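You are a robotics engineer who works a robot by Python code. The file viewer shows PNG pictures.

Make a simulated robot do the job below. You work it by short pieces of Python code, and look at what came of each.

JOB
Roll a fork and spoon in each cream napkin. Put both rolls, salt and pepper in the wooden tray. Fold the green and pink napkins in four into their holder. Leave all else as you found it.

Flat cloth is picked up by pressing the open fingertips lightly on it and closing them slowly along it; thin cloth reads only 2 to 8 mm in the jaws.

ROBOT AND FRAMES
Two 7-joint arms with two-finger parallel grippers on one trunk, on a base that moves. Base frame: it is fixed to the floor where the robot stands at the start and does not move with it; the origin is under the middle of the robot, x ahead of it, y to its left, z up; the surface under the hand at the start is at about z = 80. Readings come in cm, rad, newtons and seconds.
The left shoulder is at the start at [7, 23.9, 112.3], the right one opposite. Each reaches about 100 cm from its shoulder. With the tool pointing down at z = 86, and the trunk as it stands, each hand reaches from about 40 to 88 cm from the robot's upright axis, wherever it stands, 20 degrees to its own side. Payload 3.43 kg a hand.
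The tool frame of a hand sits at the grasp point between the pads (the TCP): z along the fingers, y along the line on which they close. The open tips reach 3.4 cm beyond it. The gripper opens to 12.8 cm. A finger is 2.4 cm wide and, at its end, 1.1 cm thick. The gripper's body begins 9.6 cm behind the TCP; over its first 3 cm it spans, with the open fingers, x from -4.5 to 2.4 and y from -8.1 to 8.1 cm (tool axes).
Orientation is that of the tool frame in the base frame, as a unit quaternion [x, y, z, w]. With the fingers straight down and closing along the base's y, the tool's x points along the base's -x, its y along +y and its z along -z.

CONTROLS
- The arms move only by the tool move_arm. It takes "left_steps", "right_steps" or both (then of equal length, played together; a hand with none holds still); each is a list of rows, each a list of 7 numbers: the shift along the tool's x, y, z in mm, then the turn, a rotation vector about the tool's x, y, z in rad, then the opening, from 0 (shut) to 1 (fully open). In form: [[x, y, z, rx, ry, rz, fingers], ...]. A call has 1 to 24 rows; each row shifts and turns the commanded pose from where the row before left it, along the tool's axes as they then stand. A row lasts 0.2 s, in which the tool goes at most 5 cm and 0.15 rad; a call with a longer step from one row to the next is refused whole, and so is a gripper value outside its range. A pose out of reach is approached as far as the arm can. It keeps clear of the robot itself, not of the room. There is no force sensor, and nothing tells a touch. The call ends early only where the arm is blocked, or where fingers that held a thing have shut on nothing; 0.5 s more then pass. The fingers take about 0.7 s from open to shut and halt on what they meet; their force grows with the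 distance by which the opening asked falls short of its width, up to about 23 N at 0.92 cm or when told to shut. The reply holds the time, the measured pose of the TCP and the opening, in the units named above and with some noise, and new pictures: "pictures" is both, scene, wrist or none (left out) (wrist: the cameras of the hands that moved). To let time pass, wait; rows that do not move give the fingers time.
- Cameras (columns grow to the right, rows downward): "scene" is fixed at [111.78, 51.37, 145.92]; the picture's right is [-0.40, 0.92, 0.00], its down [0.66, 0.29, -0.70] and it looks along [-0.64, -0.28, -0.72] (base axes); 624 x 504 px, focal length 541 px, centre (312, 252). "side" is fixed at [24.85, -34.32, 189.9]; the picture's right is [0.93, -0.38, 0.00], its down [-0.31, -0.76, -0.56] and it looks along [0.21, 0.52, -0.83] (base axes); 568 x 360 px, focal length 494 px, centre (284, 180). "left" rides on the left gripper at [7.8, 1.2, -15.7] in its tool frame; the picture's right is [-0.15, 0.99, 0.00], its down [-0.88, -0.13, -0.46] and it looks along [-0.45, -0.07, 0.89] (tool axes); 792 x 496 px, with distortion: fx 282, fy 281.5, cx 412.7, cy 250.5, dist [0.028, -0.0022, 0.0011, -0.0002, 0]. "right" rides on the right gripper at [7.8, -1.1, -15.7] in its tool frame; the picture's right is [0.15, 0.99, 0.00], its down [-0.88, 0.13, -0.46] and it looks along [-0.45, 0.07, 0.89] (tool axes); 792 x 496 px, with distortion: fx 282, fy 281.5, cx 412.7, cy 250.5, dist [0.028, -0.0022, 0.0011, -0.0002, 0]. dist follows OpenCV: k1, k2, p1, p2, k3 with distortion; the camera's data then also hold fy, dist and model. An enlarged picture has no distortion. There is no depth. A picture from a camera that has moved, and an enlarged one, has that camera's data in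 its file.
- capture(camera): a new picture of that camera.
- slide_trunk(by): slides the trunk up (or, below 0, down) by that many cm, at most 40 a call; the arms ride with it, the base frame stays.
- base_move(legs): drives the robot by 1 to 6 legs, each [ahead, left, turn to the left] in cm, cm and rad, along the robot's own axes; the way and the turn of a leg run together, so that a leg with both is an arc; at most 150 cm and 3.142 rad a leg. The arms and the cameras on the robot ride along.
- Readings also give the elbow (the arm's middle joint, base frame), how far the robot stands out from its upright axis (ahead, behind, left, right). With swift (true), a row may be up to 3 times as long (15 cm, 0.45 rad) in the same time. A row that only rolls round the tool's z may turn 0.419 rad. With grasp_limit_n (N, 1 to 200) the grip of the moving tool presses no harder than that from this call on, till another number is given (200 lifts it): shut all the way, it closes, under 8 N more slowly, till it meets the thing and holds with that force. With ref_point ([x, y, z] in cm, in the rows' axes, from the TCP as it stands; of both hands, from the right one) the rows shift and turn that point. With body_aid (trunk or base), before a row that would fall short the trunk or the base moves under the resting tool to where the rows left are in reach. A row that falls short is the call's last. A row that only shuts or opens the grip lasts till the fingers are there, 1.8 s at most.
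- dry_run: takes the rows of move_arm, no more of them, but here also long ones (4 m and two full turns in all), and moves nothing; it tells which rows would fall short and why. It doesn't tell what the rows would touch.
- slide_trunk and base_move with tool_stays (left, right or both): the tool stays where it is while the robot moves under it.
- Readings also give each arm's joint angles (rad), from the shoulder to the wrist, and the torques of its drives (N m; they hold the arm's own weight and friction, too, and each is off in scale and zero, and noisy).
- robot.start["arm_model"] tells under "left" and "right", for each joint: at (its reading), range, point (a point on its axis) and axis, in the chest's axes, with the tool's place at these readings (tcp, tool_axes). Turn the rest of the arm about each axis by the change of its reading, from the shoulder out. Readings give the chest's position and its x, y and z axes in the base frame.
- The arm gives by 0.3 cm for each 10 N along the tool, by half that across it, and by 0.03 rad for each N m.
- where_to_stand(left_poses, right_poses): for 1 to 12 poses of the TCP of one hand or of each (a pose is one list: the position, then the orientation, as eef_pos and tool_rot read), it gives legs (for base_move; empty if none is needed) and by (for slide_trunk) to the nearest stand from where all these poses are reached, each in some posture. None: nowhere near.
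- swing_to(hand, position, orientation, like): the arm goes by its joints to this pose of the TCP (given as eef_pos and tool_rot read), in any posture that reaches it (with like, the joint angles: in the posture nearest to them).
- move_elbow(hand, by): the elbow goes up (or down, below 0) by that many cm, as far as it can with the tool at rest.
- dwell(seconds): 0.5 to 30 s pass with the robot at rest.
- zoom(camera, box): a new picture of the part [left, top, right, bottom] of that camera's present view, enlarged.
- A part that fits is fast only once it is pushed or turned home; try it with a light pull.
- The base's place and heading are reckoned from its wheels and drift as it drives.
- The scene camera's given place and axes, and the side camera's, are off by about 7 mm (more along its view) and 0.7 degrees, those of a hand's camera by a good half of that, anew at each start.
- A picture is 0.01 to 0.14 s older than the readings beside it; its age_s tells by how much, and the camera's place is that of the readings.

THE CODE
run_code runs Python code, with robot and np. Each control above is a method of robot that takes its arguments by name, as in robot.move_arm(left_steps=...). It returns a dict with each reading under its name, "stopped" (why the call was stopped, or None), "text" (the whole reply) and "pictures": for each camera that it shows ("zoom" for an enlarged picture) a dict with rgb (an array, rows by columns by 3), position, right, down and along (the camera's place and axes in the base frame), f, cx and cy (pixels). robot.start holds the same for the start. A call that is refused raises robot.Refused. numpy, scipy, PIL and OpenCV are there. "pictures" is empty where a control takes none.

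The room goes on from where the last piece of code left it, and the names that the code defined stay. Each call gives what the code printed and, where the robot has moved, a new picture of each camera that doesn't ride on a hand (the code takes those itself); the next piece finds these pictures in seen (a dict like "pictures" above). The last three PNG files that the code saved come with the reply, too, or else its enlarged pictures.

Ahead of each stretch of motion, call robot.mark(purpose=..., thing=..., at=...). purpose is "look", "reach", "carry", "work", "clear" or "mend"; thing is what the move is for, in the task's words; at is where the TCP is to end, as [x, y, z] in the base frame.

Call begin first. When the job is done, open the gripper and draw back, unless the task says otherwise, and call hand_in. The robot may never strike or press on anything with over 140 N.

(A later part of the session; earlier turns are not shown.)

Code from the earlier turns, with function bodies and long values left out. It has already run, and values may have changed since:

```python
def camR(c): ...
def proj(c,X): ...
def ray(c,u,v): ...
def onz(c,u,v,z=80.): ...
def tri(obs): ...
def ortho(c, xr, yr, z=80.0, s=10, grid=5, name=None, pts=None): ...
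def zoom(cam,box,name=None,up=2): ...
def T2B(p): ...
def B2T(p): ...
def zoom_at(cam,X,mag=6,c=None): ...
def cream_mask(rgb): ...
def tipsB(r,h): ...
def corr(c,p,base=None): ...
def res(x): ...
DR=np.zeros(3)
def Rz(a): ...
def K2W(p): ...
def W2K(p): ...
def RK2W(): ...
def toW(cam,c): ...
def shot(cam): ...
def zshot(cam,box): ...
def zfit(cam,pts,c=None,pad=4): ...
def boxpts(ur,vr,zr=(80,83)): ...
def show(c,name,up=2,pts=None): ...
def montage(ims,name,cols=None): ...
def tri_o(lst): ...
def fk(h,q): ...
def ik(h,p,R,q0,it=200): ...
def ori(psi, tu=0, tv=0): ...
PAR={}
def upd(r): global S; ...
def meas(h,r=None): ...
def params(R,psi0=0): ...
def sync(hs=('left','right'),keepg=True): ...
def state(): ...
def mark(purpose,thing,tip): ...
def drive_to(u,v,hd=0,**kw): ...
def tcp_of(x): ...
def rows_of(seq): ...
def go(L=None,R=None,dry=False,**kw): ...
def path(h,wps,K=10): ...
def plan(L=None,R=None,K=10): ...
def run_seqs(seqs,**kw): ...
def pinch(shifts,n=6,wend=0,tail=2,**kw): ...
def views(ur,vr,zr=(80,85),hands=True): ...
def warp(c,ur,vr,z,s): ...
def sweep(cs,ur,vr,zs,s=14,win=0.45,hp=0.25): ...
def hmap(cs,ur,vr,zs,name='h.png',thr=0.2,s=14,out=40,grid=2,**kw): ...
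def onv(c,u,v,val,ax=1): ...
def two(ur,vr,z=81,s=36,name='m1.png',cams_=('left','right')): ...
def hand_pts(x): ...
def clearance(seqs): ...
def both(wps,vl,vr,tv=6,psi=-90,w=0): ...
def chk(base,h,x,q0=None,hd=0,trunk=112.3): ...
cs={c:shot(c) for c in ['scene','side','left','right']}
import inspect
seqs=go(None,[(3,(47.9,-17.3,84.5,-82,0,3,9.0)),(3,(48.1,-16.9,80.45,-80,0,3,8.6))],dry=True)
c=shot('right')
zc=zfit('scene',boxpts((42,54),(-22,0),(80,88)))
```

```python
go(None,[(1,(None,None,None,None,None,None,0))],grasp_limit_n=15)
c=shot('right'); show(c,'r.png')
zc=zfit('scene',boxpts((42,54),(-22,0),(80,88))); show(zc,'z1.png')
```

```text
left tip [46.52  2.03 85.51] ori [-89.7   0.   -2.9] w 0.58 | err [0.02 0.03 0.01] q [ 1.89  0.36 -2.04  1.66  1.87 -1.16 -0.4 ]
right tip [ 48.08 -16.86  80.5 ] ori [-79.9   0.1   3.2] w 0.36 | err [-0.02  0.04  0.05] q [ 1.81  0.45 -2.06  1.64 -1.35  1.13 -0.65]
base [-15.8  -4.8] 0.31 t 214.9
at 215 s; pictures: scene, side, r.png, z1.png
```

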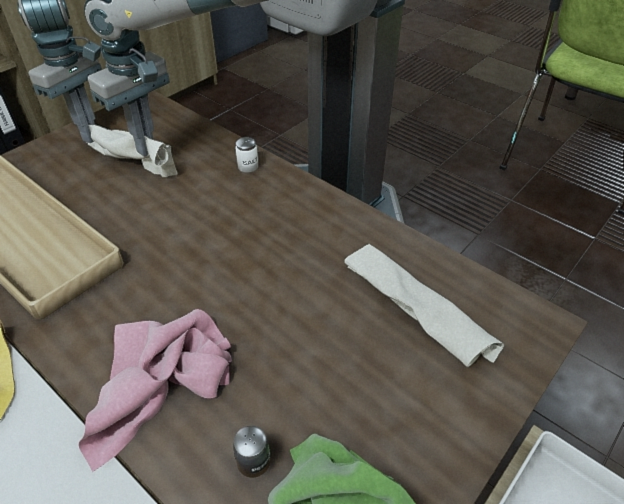

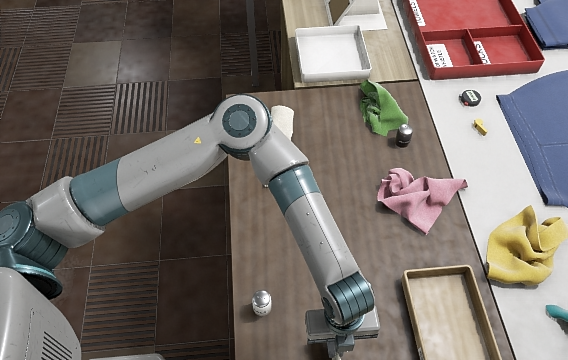

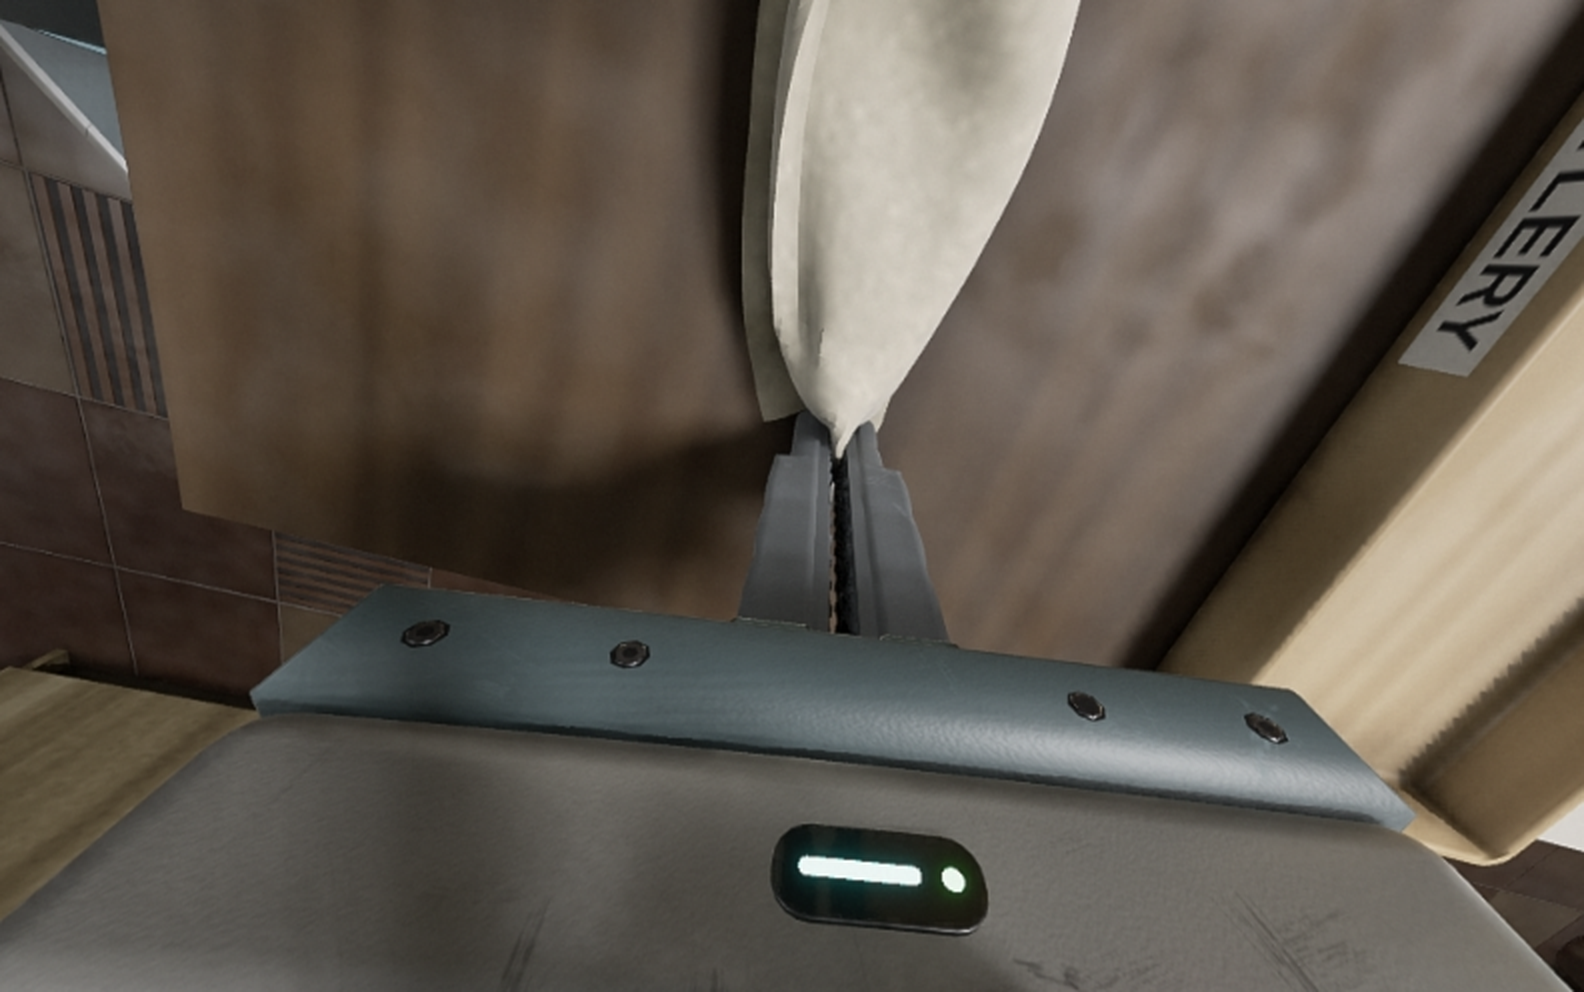

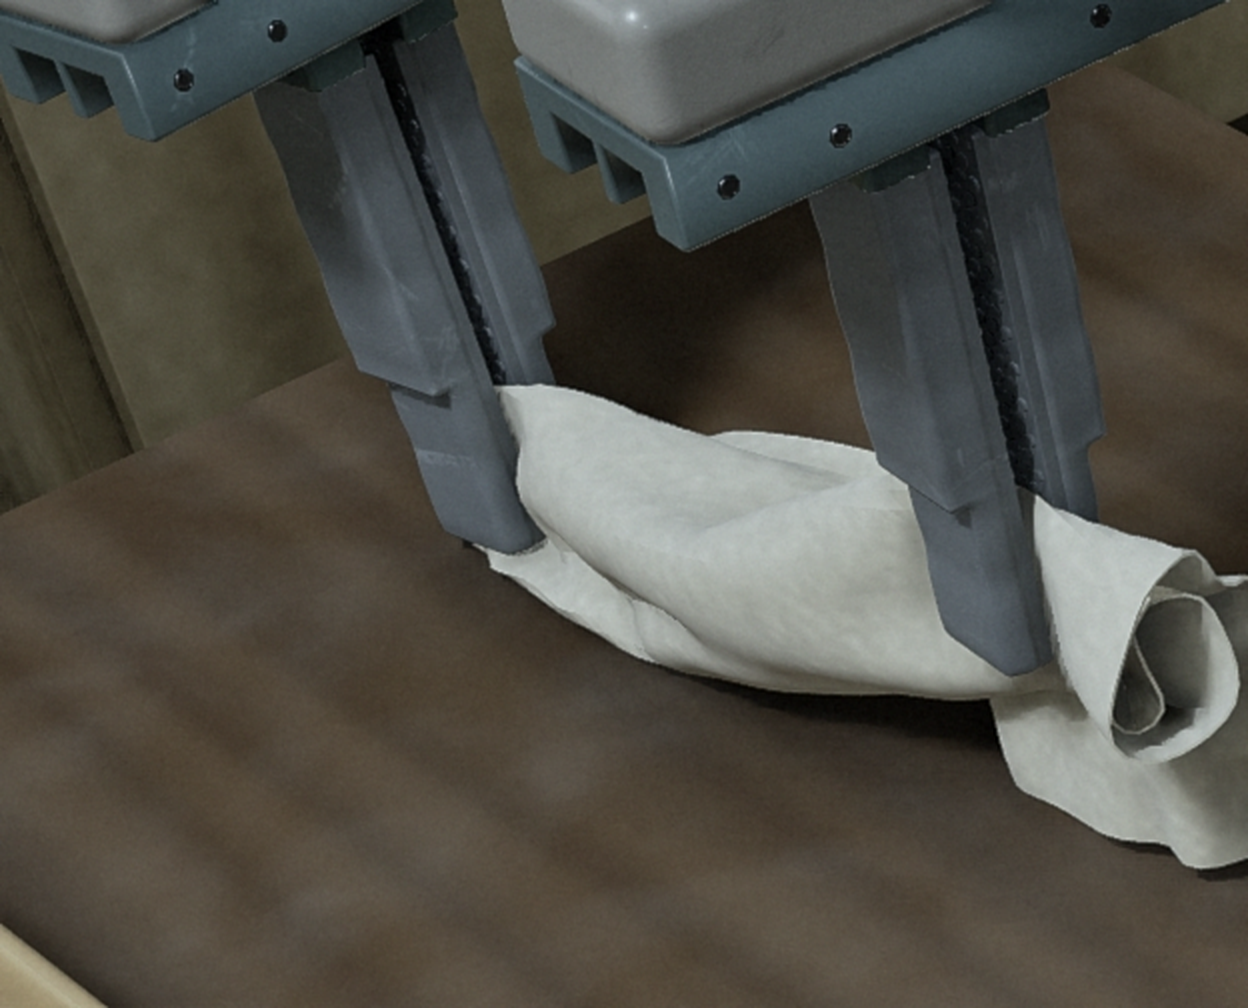

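```python
mark('carry','roll of fork and spoon',(52,-17.3,92))
L=[(4,(47.5,2.0,86.0,-90,0,-3,0)),(5,(52,2.0,92,-90,0,-3,0))]
R=[(4,(47.8,-17.2,85.5,-88,0,3,0)),(5,(52,-17.3,92,-90,0,3,0))]
go(L,R)
c=shot('right'); show(c,'r.png')
zc=zfit('scene',boxpts((44,58),(-22,10),(80,96))); show(zc,'z1.png')
```

```text
left tip [52.01  2.05 91.97] ori [-89.9   0.   -2.9] w 0.58 | err [ 0.01  0.05 -0.03] q [ 1.92  0.32 -1.98  1.43  1.98 -1.3  -0.58]
right tip [ 52.   -17.23  91.96] ori [-89.7  -0.1   2.9] w 0.35 | err [ 0.    0.07 -0.04] q [ 1.93  0.42 -1.99  1.48 -1.18  1.31 -0.63]
base [-15.8  -4.8] 0.31 t 217.3
at 217 s; pictures: scene, side, r.png, z1.png
```

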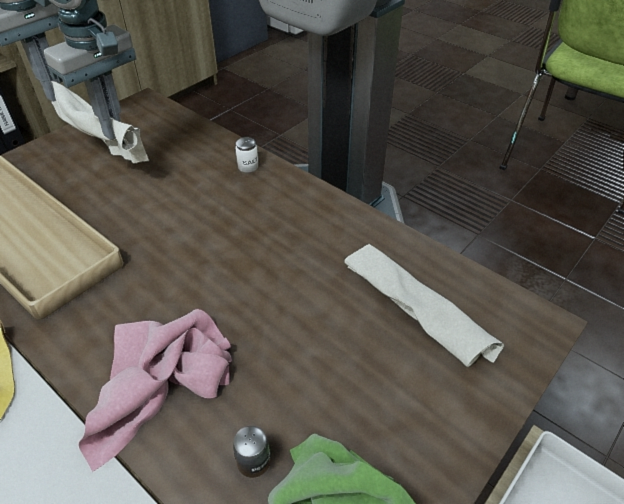

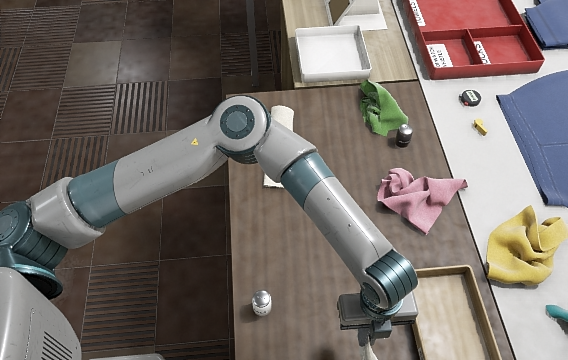

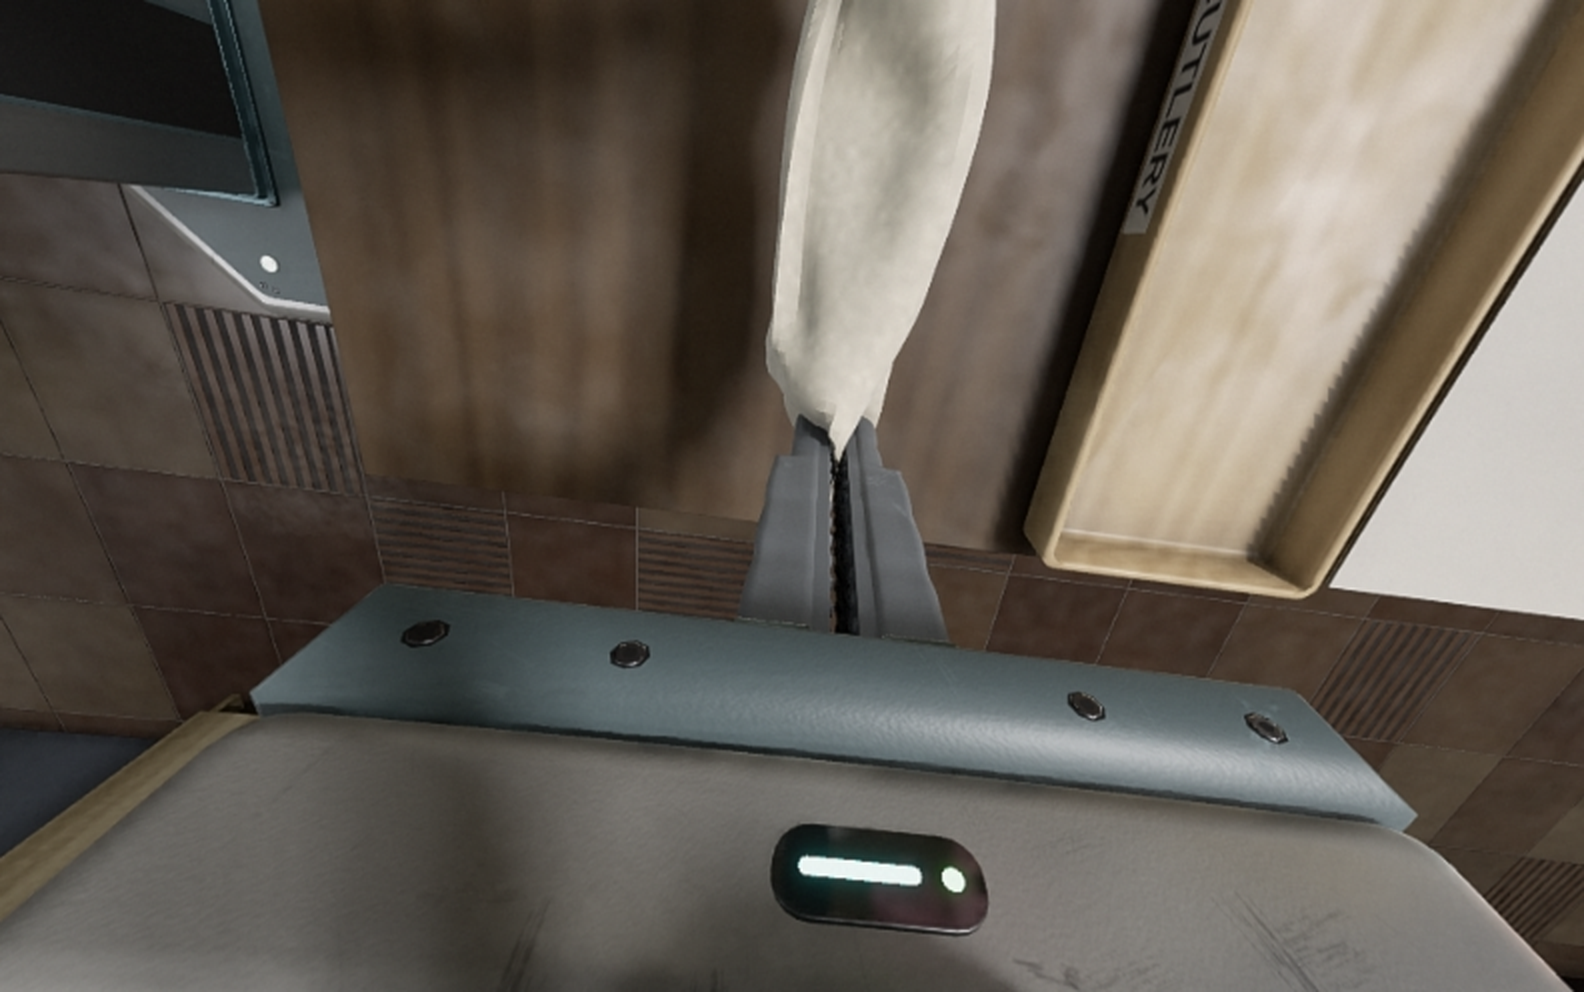

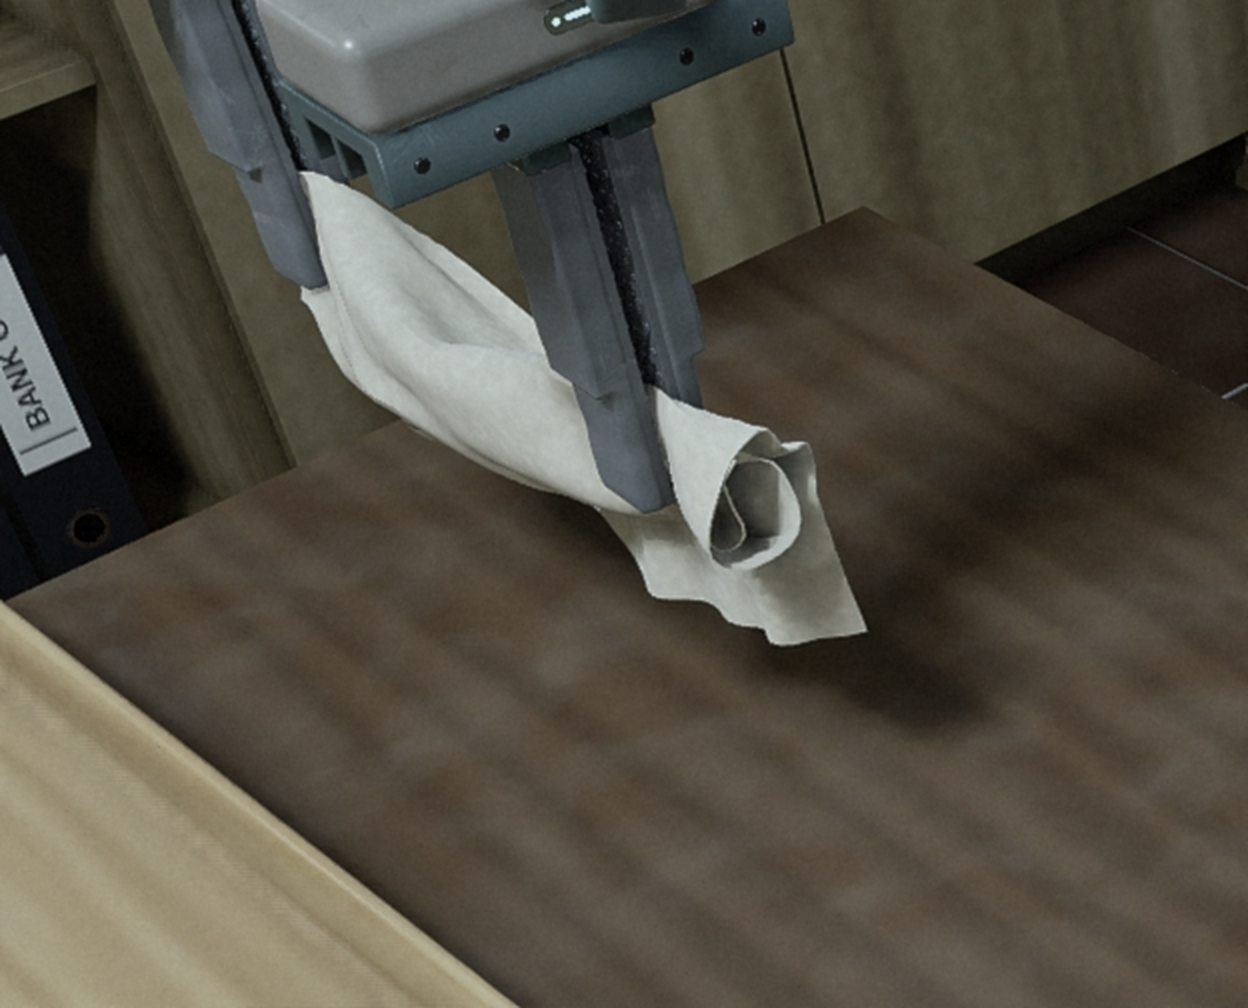

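```python
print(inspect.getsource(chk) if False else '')
for base in [(0,0),(1,2),(0,-3),(-2,-3)]:
    print(base)
    for h,x in [('left',(78.5,-0.5,88,-90,8,-3,0)),('left',(76.3,-0.5,81.3,-90,8,-3,0)),('right',(78.5,-19.8,88,-90,8,3,0)),('right',(76.3,-19.8,81.3,-90,8,3,0))]:
        print('  ',h,x[:3],chk(base,h,x))
```

```text
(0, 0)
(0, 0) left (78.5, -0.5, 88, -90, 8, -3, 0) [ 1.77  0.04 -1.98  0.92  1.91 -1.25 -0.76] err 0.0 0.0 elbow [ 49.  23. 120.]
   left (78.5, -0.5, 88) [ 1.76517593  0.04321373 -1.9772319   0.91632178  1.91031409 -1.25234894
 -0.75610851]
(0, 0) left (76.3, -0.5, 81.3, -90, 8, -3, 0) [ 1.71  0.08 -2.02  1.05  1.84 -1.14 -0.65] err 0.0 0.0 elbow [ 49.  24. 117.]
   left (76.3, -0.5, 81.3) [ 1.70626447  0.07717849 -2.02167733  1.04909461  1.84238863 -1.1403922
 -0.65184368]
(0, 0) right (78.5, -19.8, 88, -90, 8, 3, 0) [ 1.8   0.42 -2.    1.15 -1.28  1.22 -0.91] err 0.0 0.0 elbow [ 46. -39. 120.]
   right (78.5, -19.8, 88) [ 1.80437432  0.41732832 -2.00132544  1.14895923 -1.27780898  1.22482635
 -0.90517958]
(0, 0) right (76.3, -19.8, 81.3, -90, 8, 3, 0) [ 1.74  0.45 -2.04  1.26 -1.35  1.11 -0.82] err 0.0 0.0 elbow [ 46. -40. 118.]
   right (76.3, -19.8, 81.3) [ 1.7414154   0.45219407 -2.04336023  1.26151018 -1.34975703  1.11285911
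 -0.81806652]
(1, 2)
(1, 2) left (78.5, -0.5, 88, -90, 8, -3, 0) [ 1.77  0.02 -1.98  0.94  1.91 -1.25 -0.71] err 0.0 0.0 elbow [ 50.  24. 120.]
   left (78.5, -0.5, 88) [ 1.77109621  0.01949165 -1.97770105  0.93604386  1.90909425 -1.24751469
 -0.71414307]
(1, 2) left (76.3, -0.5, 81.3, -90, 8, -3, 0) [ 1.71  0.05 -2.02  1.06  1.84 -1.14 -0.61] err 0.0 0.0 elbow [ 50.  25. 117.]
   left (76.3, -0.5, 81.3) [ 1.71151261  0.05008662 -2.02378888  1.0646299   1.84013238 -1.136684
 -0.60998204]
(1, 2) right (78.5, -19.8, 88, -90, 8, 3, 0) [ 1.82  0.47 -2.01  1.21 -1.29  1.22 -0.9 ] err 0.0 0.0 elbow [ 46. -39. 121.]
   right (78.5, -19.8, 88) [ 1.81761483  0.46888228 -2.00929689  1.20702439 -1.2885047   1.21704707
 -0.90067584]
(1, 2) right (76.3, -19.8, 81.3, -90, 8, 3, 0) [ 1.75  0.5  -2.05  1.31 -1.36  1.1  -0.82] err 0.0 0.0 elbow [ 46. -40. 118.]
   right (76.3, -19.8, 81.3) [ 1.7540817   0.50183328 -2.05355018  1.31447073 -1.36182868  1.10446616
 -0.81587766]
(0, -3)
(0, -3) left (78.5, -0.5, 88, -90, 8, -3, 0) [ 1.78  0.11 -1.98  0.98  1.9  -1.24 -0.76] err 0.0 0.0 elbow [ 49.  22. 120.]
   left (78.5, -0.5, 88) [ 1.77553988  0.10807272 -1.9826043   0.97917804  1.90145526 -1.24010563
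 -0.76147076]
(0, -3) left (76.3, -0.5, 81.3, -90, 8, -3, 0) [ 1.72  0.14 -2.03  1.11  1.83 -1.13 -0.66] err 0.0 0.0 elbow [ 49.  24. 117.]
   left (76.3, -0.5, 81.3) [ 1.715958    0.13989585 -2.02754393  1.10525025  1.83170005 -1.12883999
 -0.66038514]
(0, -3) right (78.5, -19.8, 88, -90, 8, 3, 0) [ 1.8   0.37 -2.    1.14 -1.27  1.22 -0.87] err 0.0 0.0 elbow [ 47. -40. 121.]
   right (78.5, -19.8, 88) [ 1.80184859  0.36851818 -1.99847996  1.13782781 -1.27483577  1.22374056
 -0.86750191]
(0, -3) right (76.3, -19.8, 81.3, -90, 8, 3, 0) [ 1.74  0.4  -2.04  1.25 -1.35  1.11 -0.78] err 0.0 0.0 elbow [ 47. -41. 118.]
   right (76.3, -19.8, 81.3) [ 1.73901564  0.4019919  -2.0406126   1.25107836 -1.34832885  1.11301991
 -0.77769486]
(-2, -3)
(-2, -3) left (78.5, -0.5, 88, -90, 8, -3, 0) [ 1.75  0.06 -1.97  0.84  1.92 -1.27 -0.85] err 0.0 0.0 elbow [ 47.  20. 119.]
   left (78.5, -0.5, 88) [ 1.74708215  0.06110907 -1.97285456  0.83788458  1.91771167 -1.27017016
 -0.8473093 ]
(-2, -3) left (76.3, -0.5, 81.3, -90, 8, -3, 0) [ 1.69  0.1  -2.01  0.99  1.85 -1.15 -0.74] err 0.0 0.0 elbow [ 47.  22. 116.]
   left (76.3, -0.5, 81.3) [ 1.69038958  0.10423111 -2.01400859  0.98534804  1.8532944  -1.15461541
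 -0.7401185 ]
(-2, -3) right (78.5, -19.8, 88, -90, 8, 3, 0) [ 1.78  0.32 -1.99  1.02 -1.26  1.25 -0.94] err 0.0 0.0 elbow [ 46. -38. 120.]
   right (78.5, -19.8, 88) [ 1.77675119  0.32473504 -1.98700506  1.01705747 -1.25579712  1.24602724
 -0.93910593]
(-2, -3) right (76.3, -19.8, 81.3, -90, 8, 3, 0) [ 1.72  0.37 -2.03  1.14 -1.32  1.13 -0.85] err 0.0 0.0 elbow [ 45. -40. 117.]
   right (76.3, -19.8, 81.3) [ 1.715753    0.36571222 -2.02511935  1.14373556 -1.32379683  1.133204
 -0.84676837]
at 217 s; pictures: none, as the robot has not moved
```

```python
mark('carry','roll of fork and spoon',(67,-16.5,92))
drive_to(-1,-4)
c=shot('right'); cl=shot('left')
ortho(c,(60,90),(-30,0),z=84,s=25,grid=2,name='o1.png')
ortho(cl,(60,90),(-5,25),z=84,s=25,grid=2,name='o2.png')
```

```text
leg [ 1.478e+01  7.990e-01 -5.000e-03]
at 220 s; pictures: scene, side, o1.png, o2.png
```

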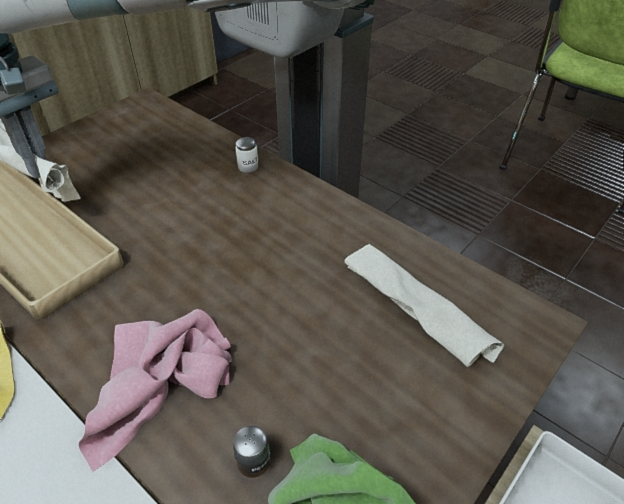

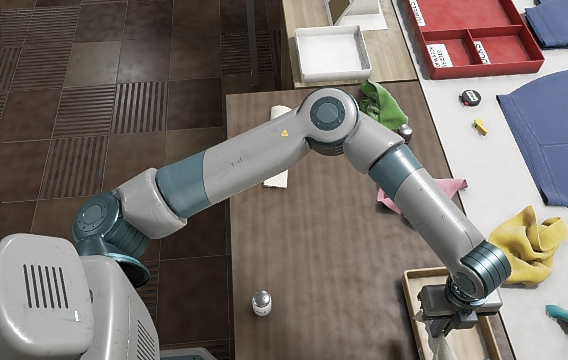

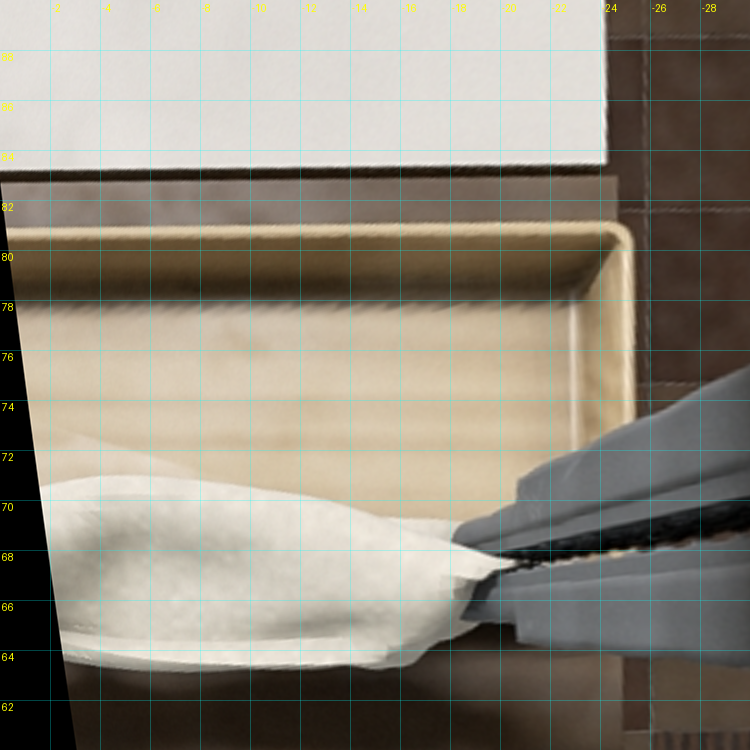

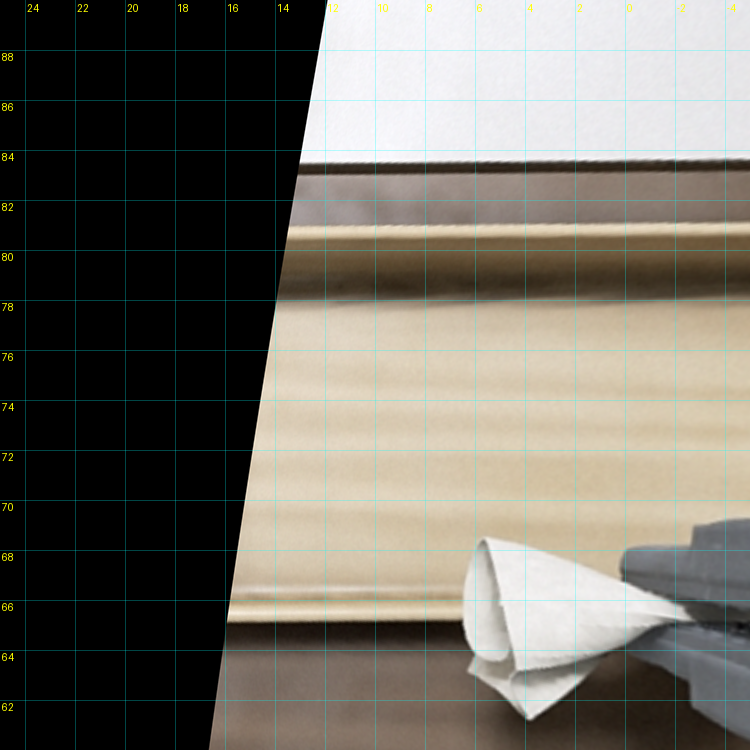

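```python
mark('carry','roll of fork and spoon',(76.3,-19.6,81.2))
state()
wps=[(5,80.3,90.5,9),(3,80.2,86.8,9),(3,77.6,84.9,7),(4,76.2,81.9,3),(2,76.2,81.2,2)]
L=[(n,(u,-0.3,z,-90,tu,-3,0)) for n,u,z,tu in wps]
R=[(n,(u,-19.6,z+0.1,-90,tu,3,0)) for n,u,z,tu in wps]
seqs=go(L,R,dry=True)
```

```text
left tip [66.79  2.39 92.02] ori [-90.2   0.   -2.9] w 0.58 | err [0. 0. 0.] q [ 1.93  0.32 -1.98  1.43  1.98 -1.3  -0.58]
right tip [ 66.71 -16.9   92.03] ori [-90.2  -0.    2.9] w 0.35 | err [0. 0. 0.] q [ 1.94  0.42 -1.99  1.48 -1.18  1.31 -0.63]
base [-0.6 -4.1] 0.14 t 219.6
left rows 17 max step 41.5 0.049
right rows 17 max step 41.7 0.049
every row is in reach
at 220 s; pictures: scene, side
```

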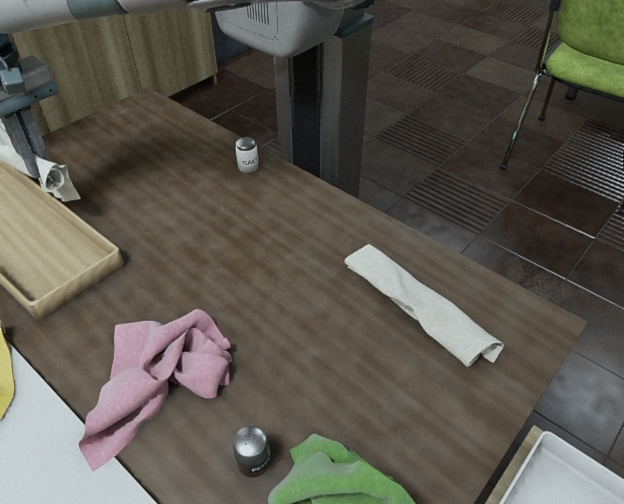

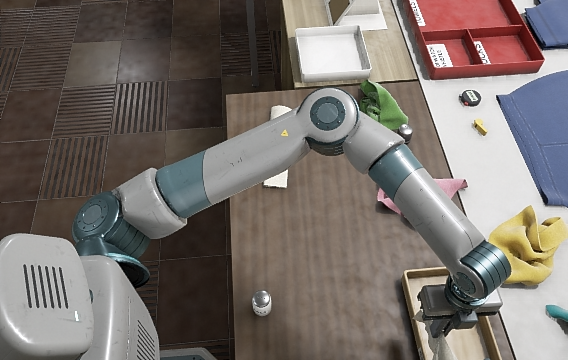

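```python
L[0]=(6,L[0][1]); R[0]=(6,R[0][1])
go(L[:2],R[:2])
c=shot('right'); cl=shot('left')
show(c,'r.png'); show(cl,'l.png')
zc=zfit('scene',boxpts((68,84),(-10,12),(80,92))); show(zc,'z1.png')
```

```text
left tip [80.24 -0.31 86.81] ori [-90.1   9.1  -3. ] w 0.58 | err [ 0.04 -0.01  0.01] q [ 1.75  0.12 -1.96  0.93  1.87 -1.23 -0.8 ]
right tip [ 80.3  -19.61  86.87] ori [-89.9   9.    3. ] w 0.35 | err [ 0.1  -0.01 -0.03] q [ 1.77  0.32 -1.97  1.05 -1.29  1.22 -0.9 ]
base [-0.6 -4.1] 0.14 t 222.0
at 222 s; pictures: scene, side, r.png, l.png, z1.png
```

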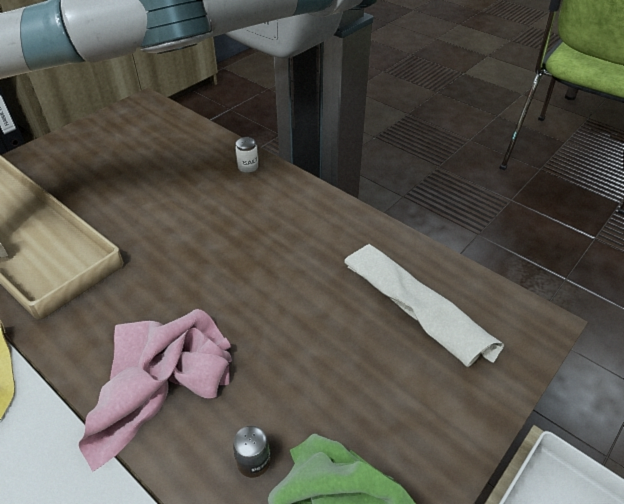

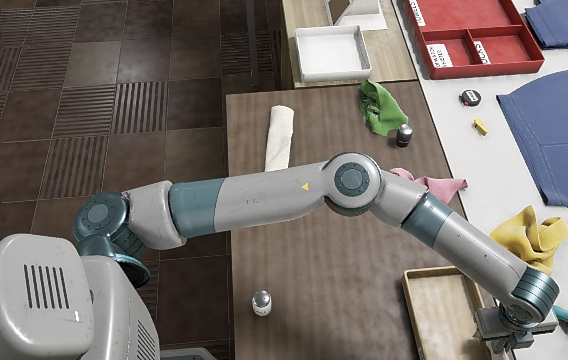

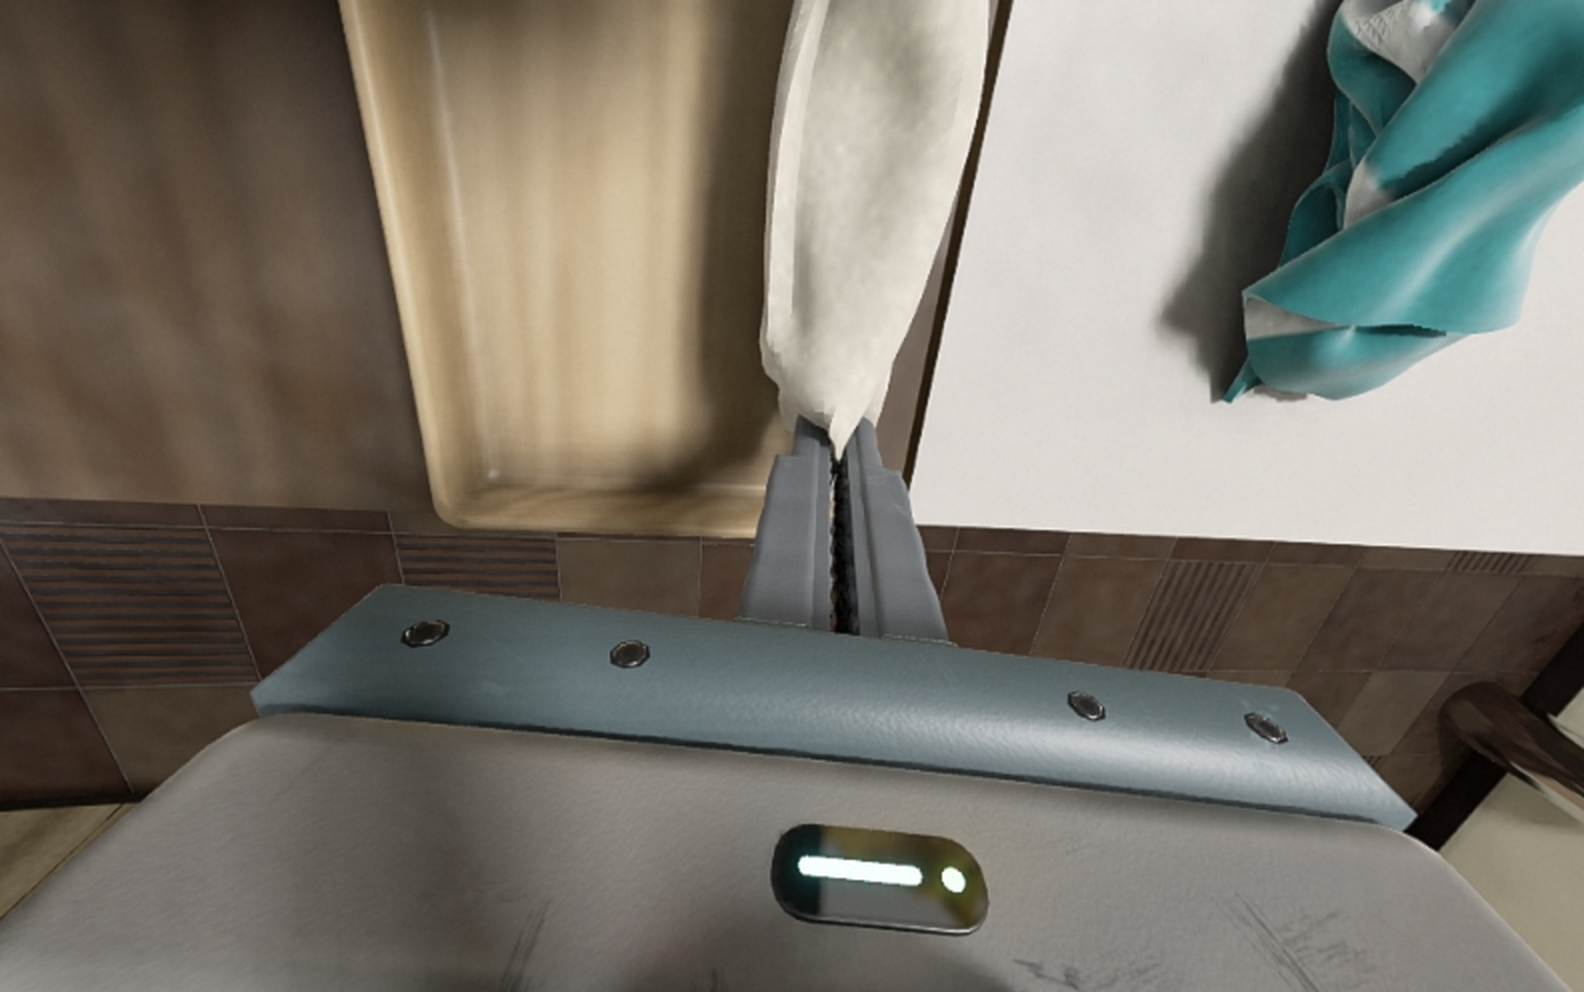

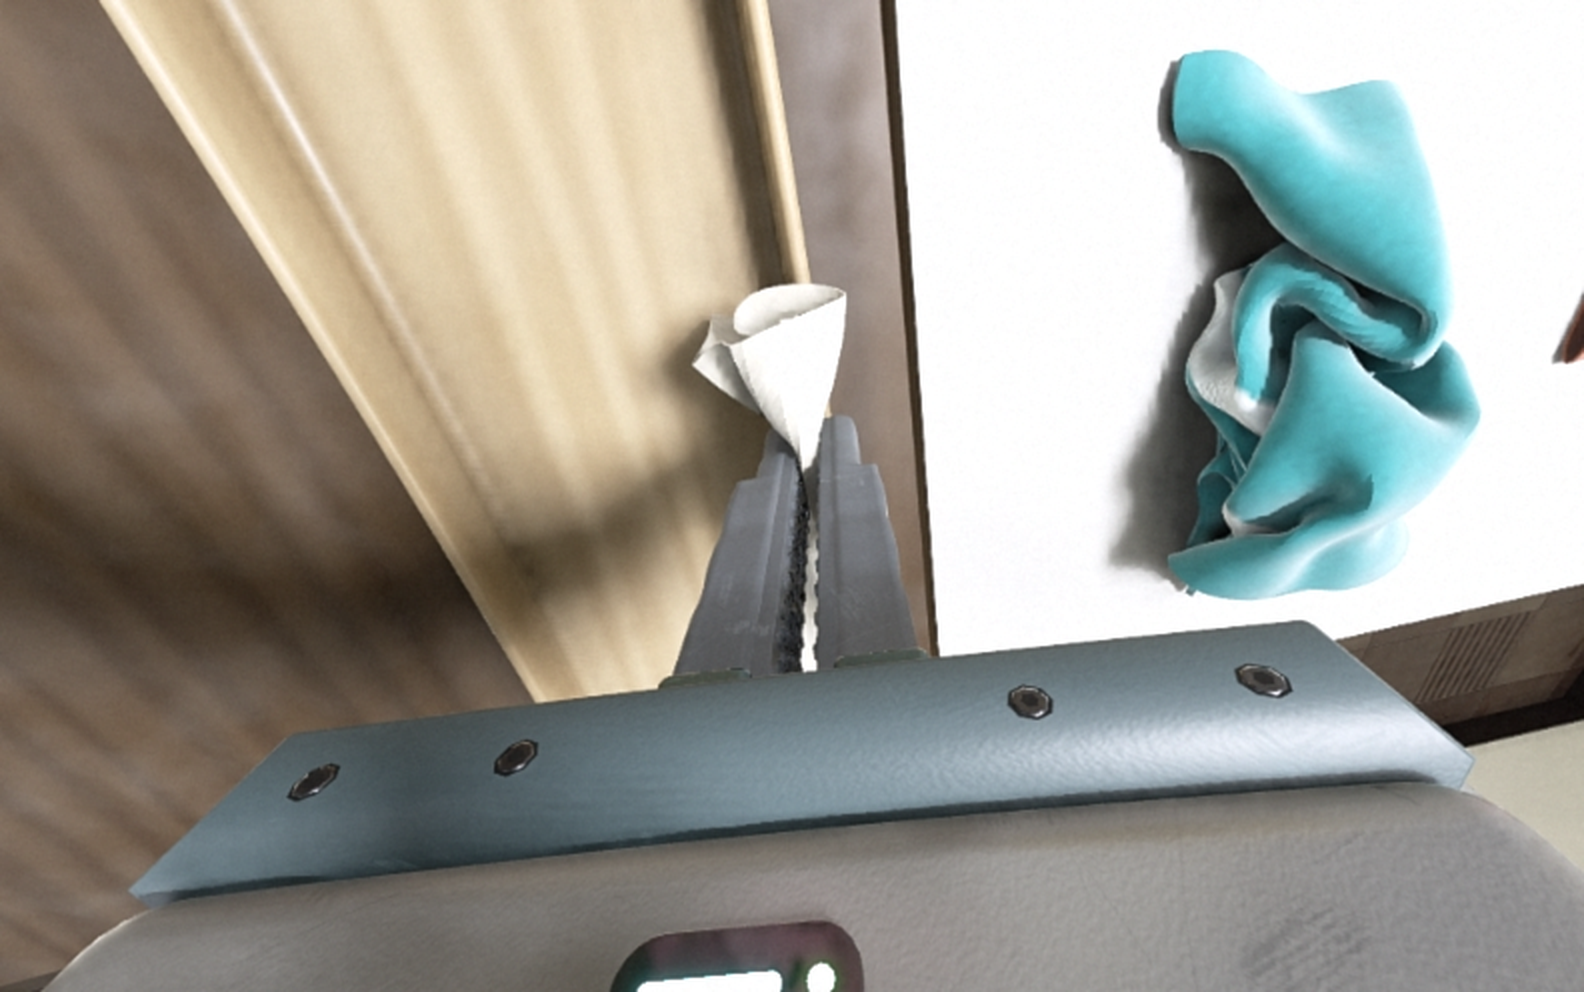

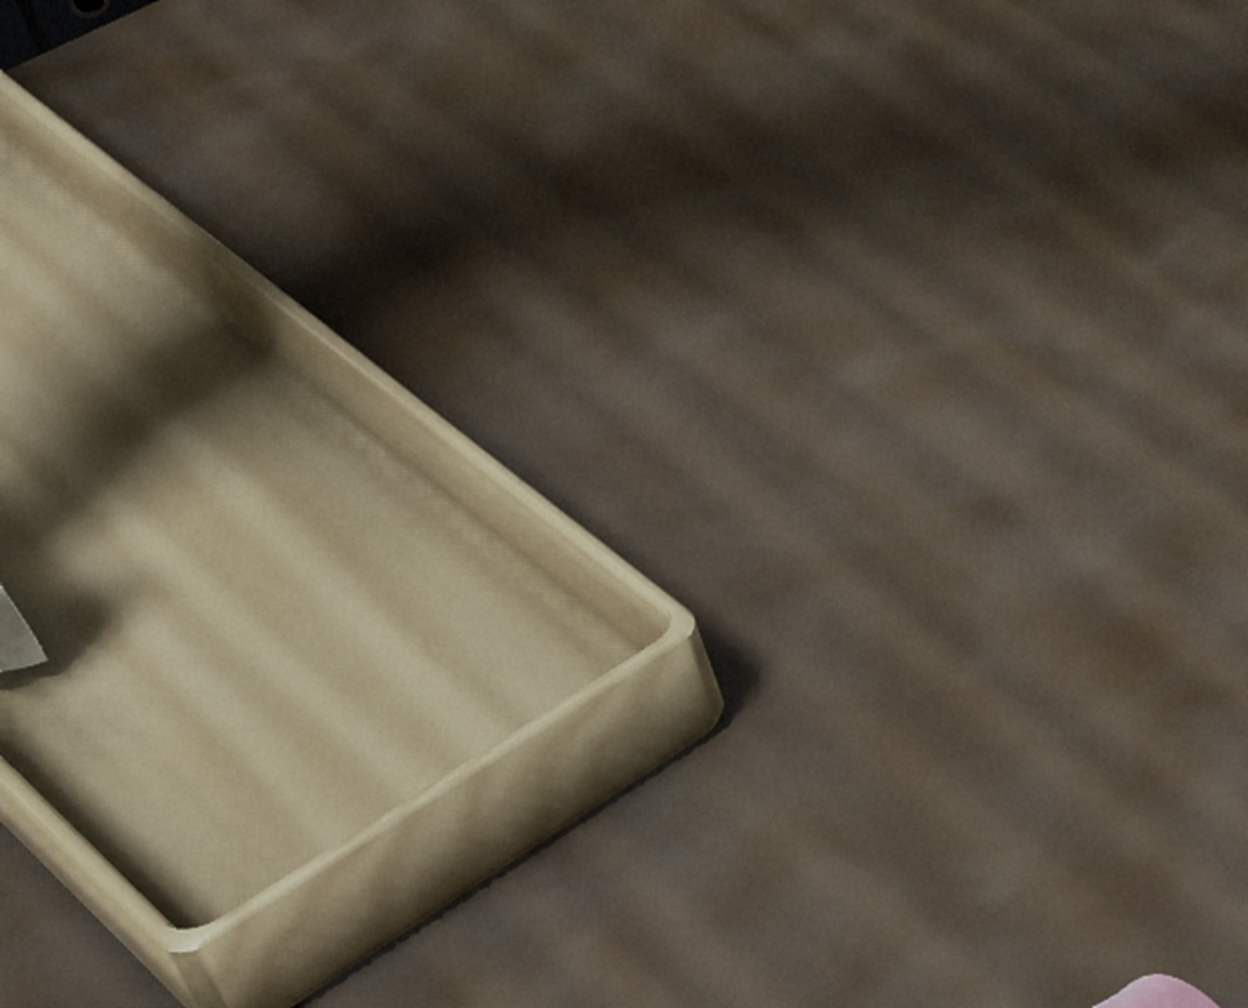

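```python
wps=[(3,77.5,85.2,7),(4,76.1,82.2,3),(2,76.3,81.4,2)]
L=[(n,(u,-0.3,z,-90,tu,-3,0)) for n,u,z,tu in wps]
R=[(n,(u,-19.6,z+0.3,-90,tu,3,0)) for n,u,z,tu in wps]
go(L,R)
c=shot('right'); cl=shot('left')
show(c,'r.png'); show(cl,'l.png')
zc=zfit('scene',boxpts((68,84),(-10,12),(80,92))); show(zc,'z1.png')
```

```text
left tip [76.43 -0.37 81.68] ori [-89.8   2.4  -3.1] w 0.62 | err [ 0.13 -0.07  0.28] q [ 1.69  0.13 -1.98  0.97  1.91 -1.25 -0.79]
right tip [ 76.3  -19.59  81.63] ori [-90.1   2.    3.1] w 0.35 | err [-0.    0.01 -0.07] q [ 1.72  0.32 -2.    1.08 -1.24  1.24 -0.89]
base [-0.6 -4.1] 0.14 t 224.9
at 225 s; pictures: scene, side, r.png, l.png, z1.png
```

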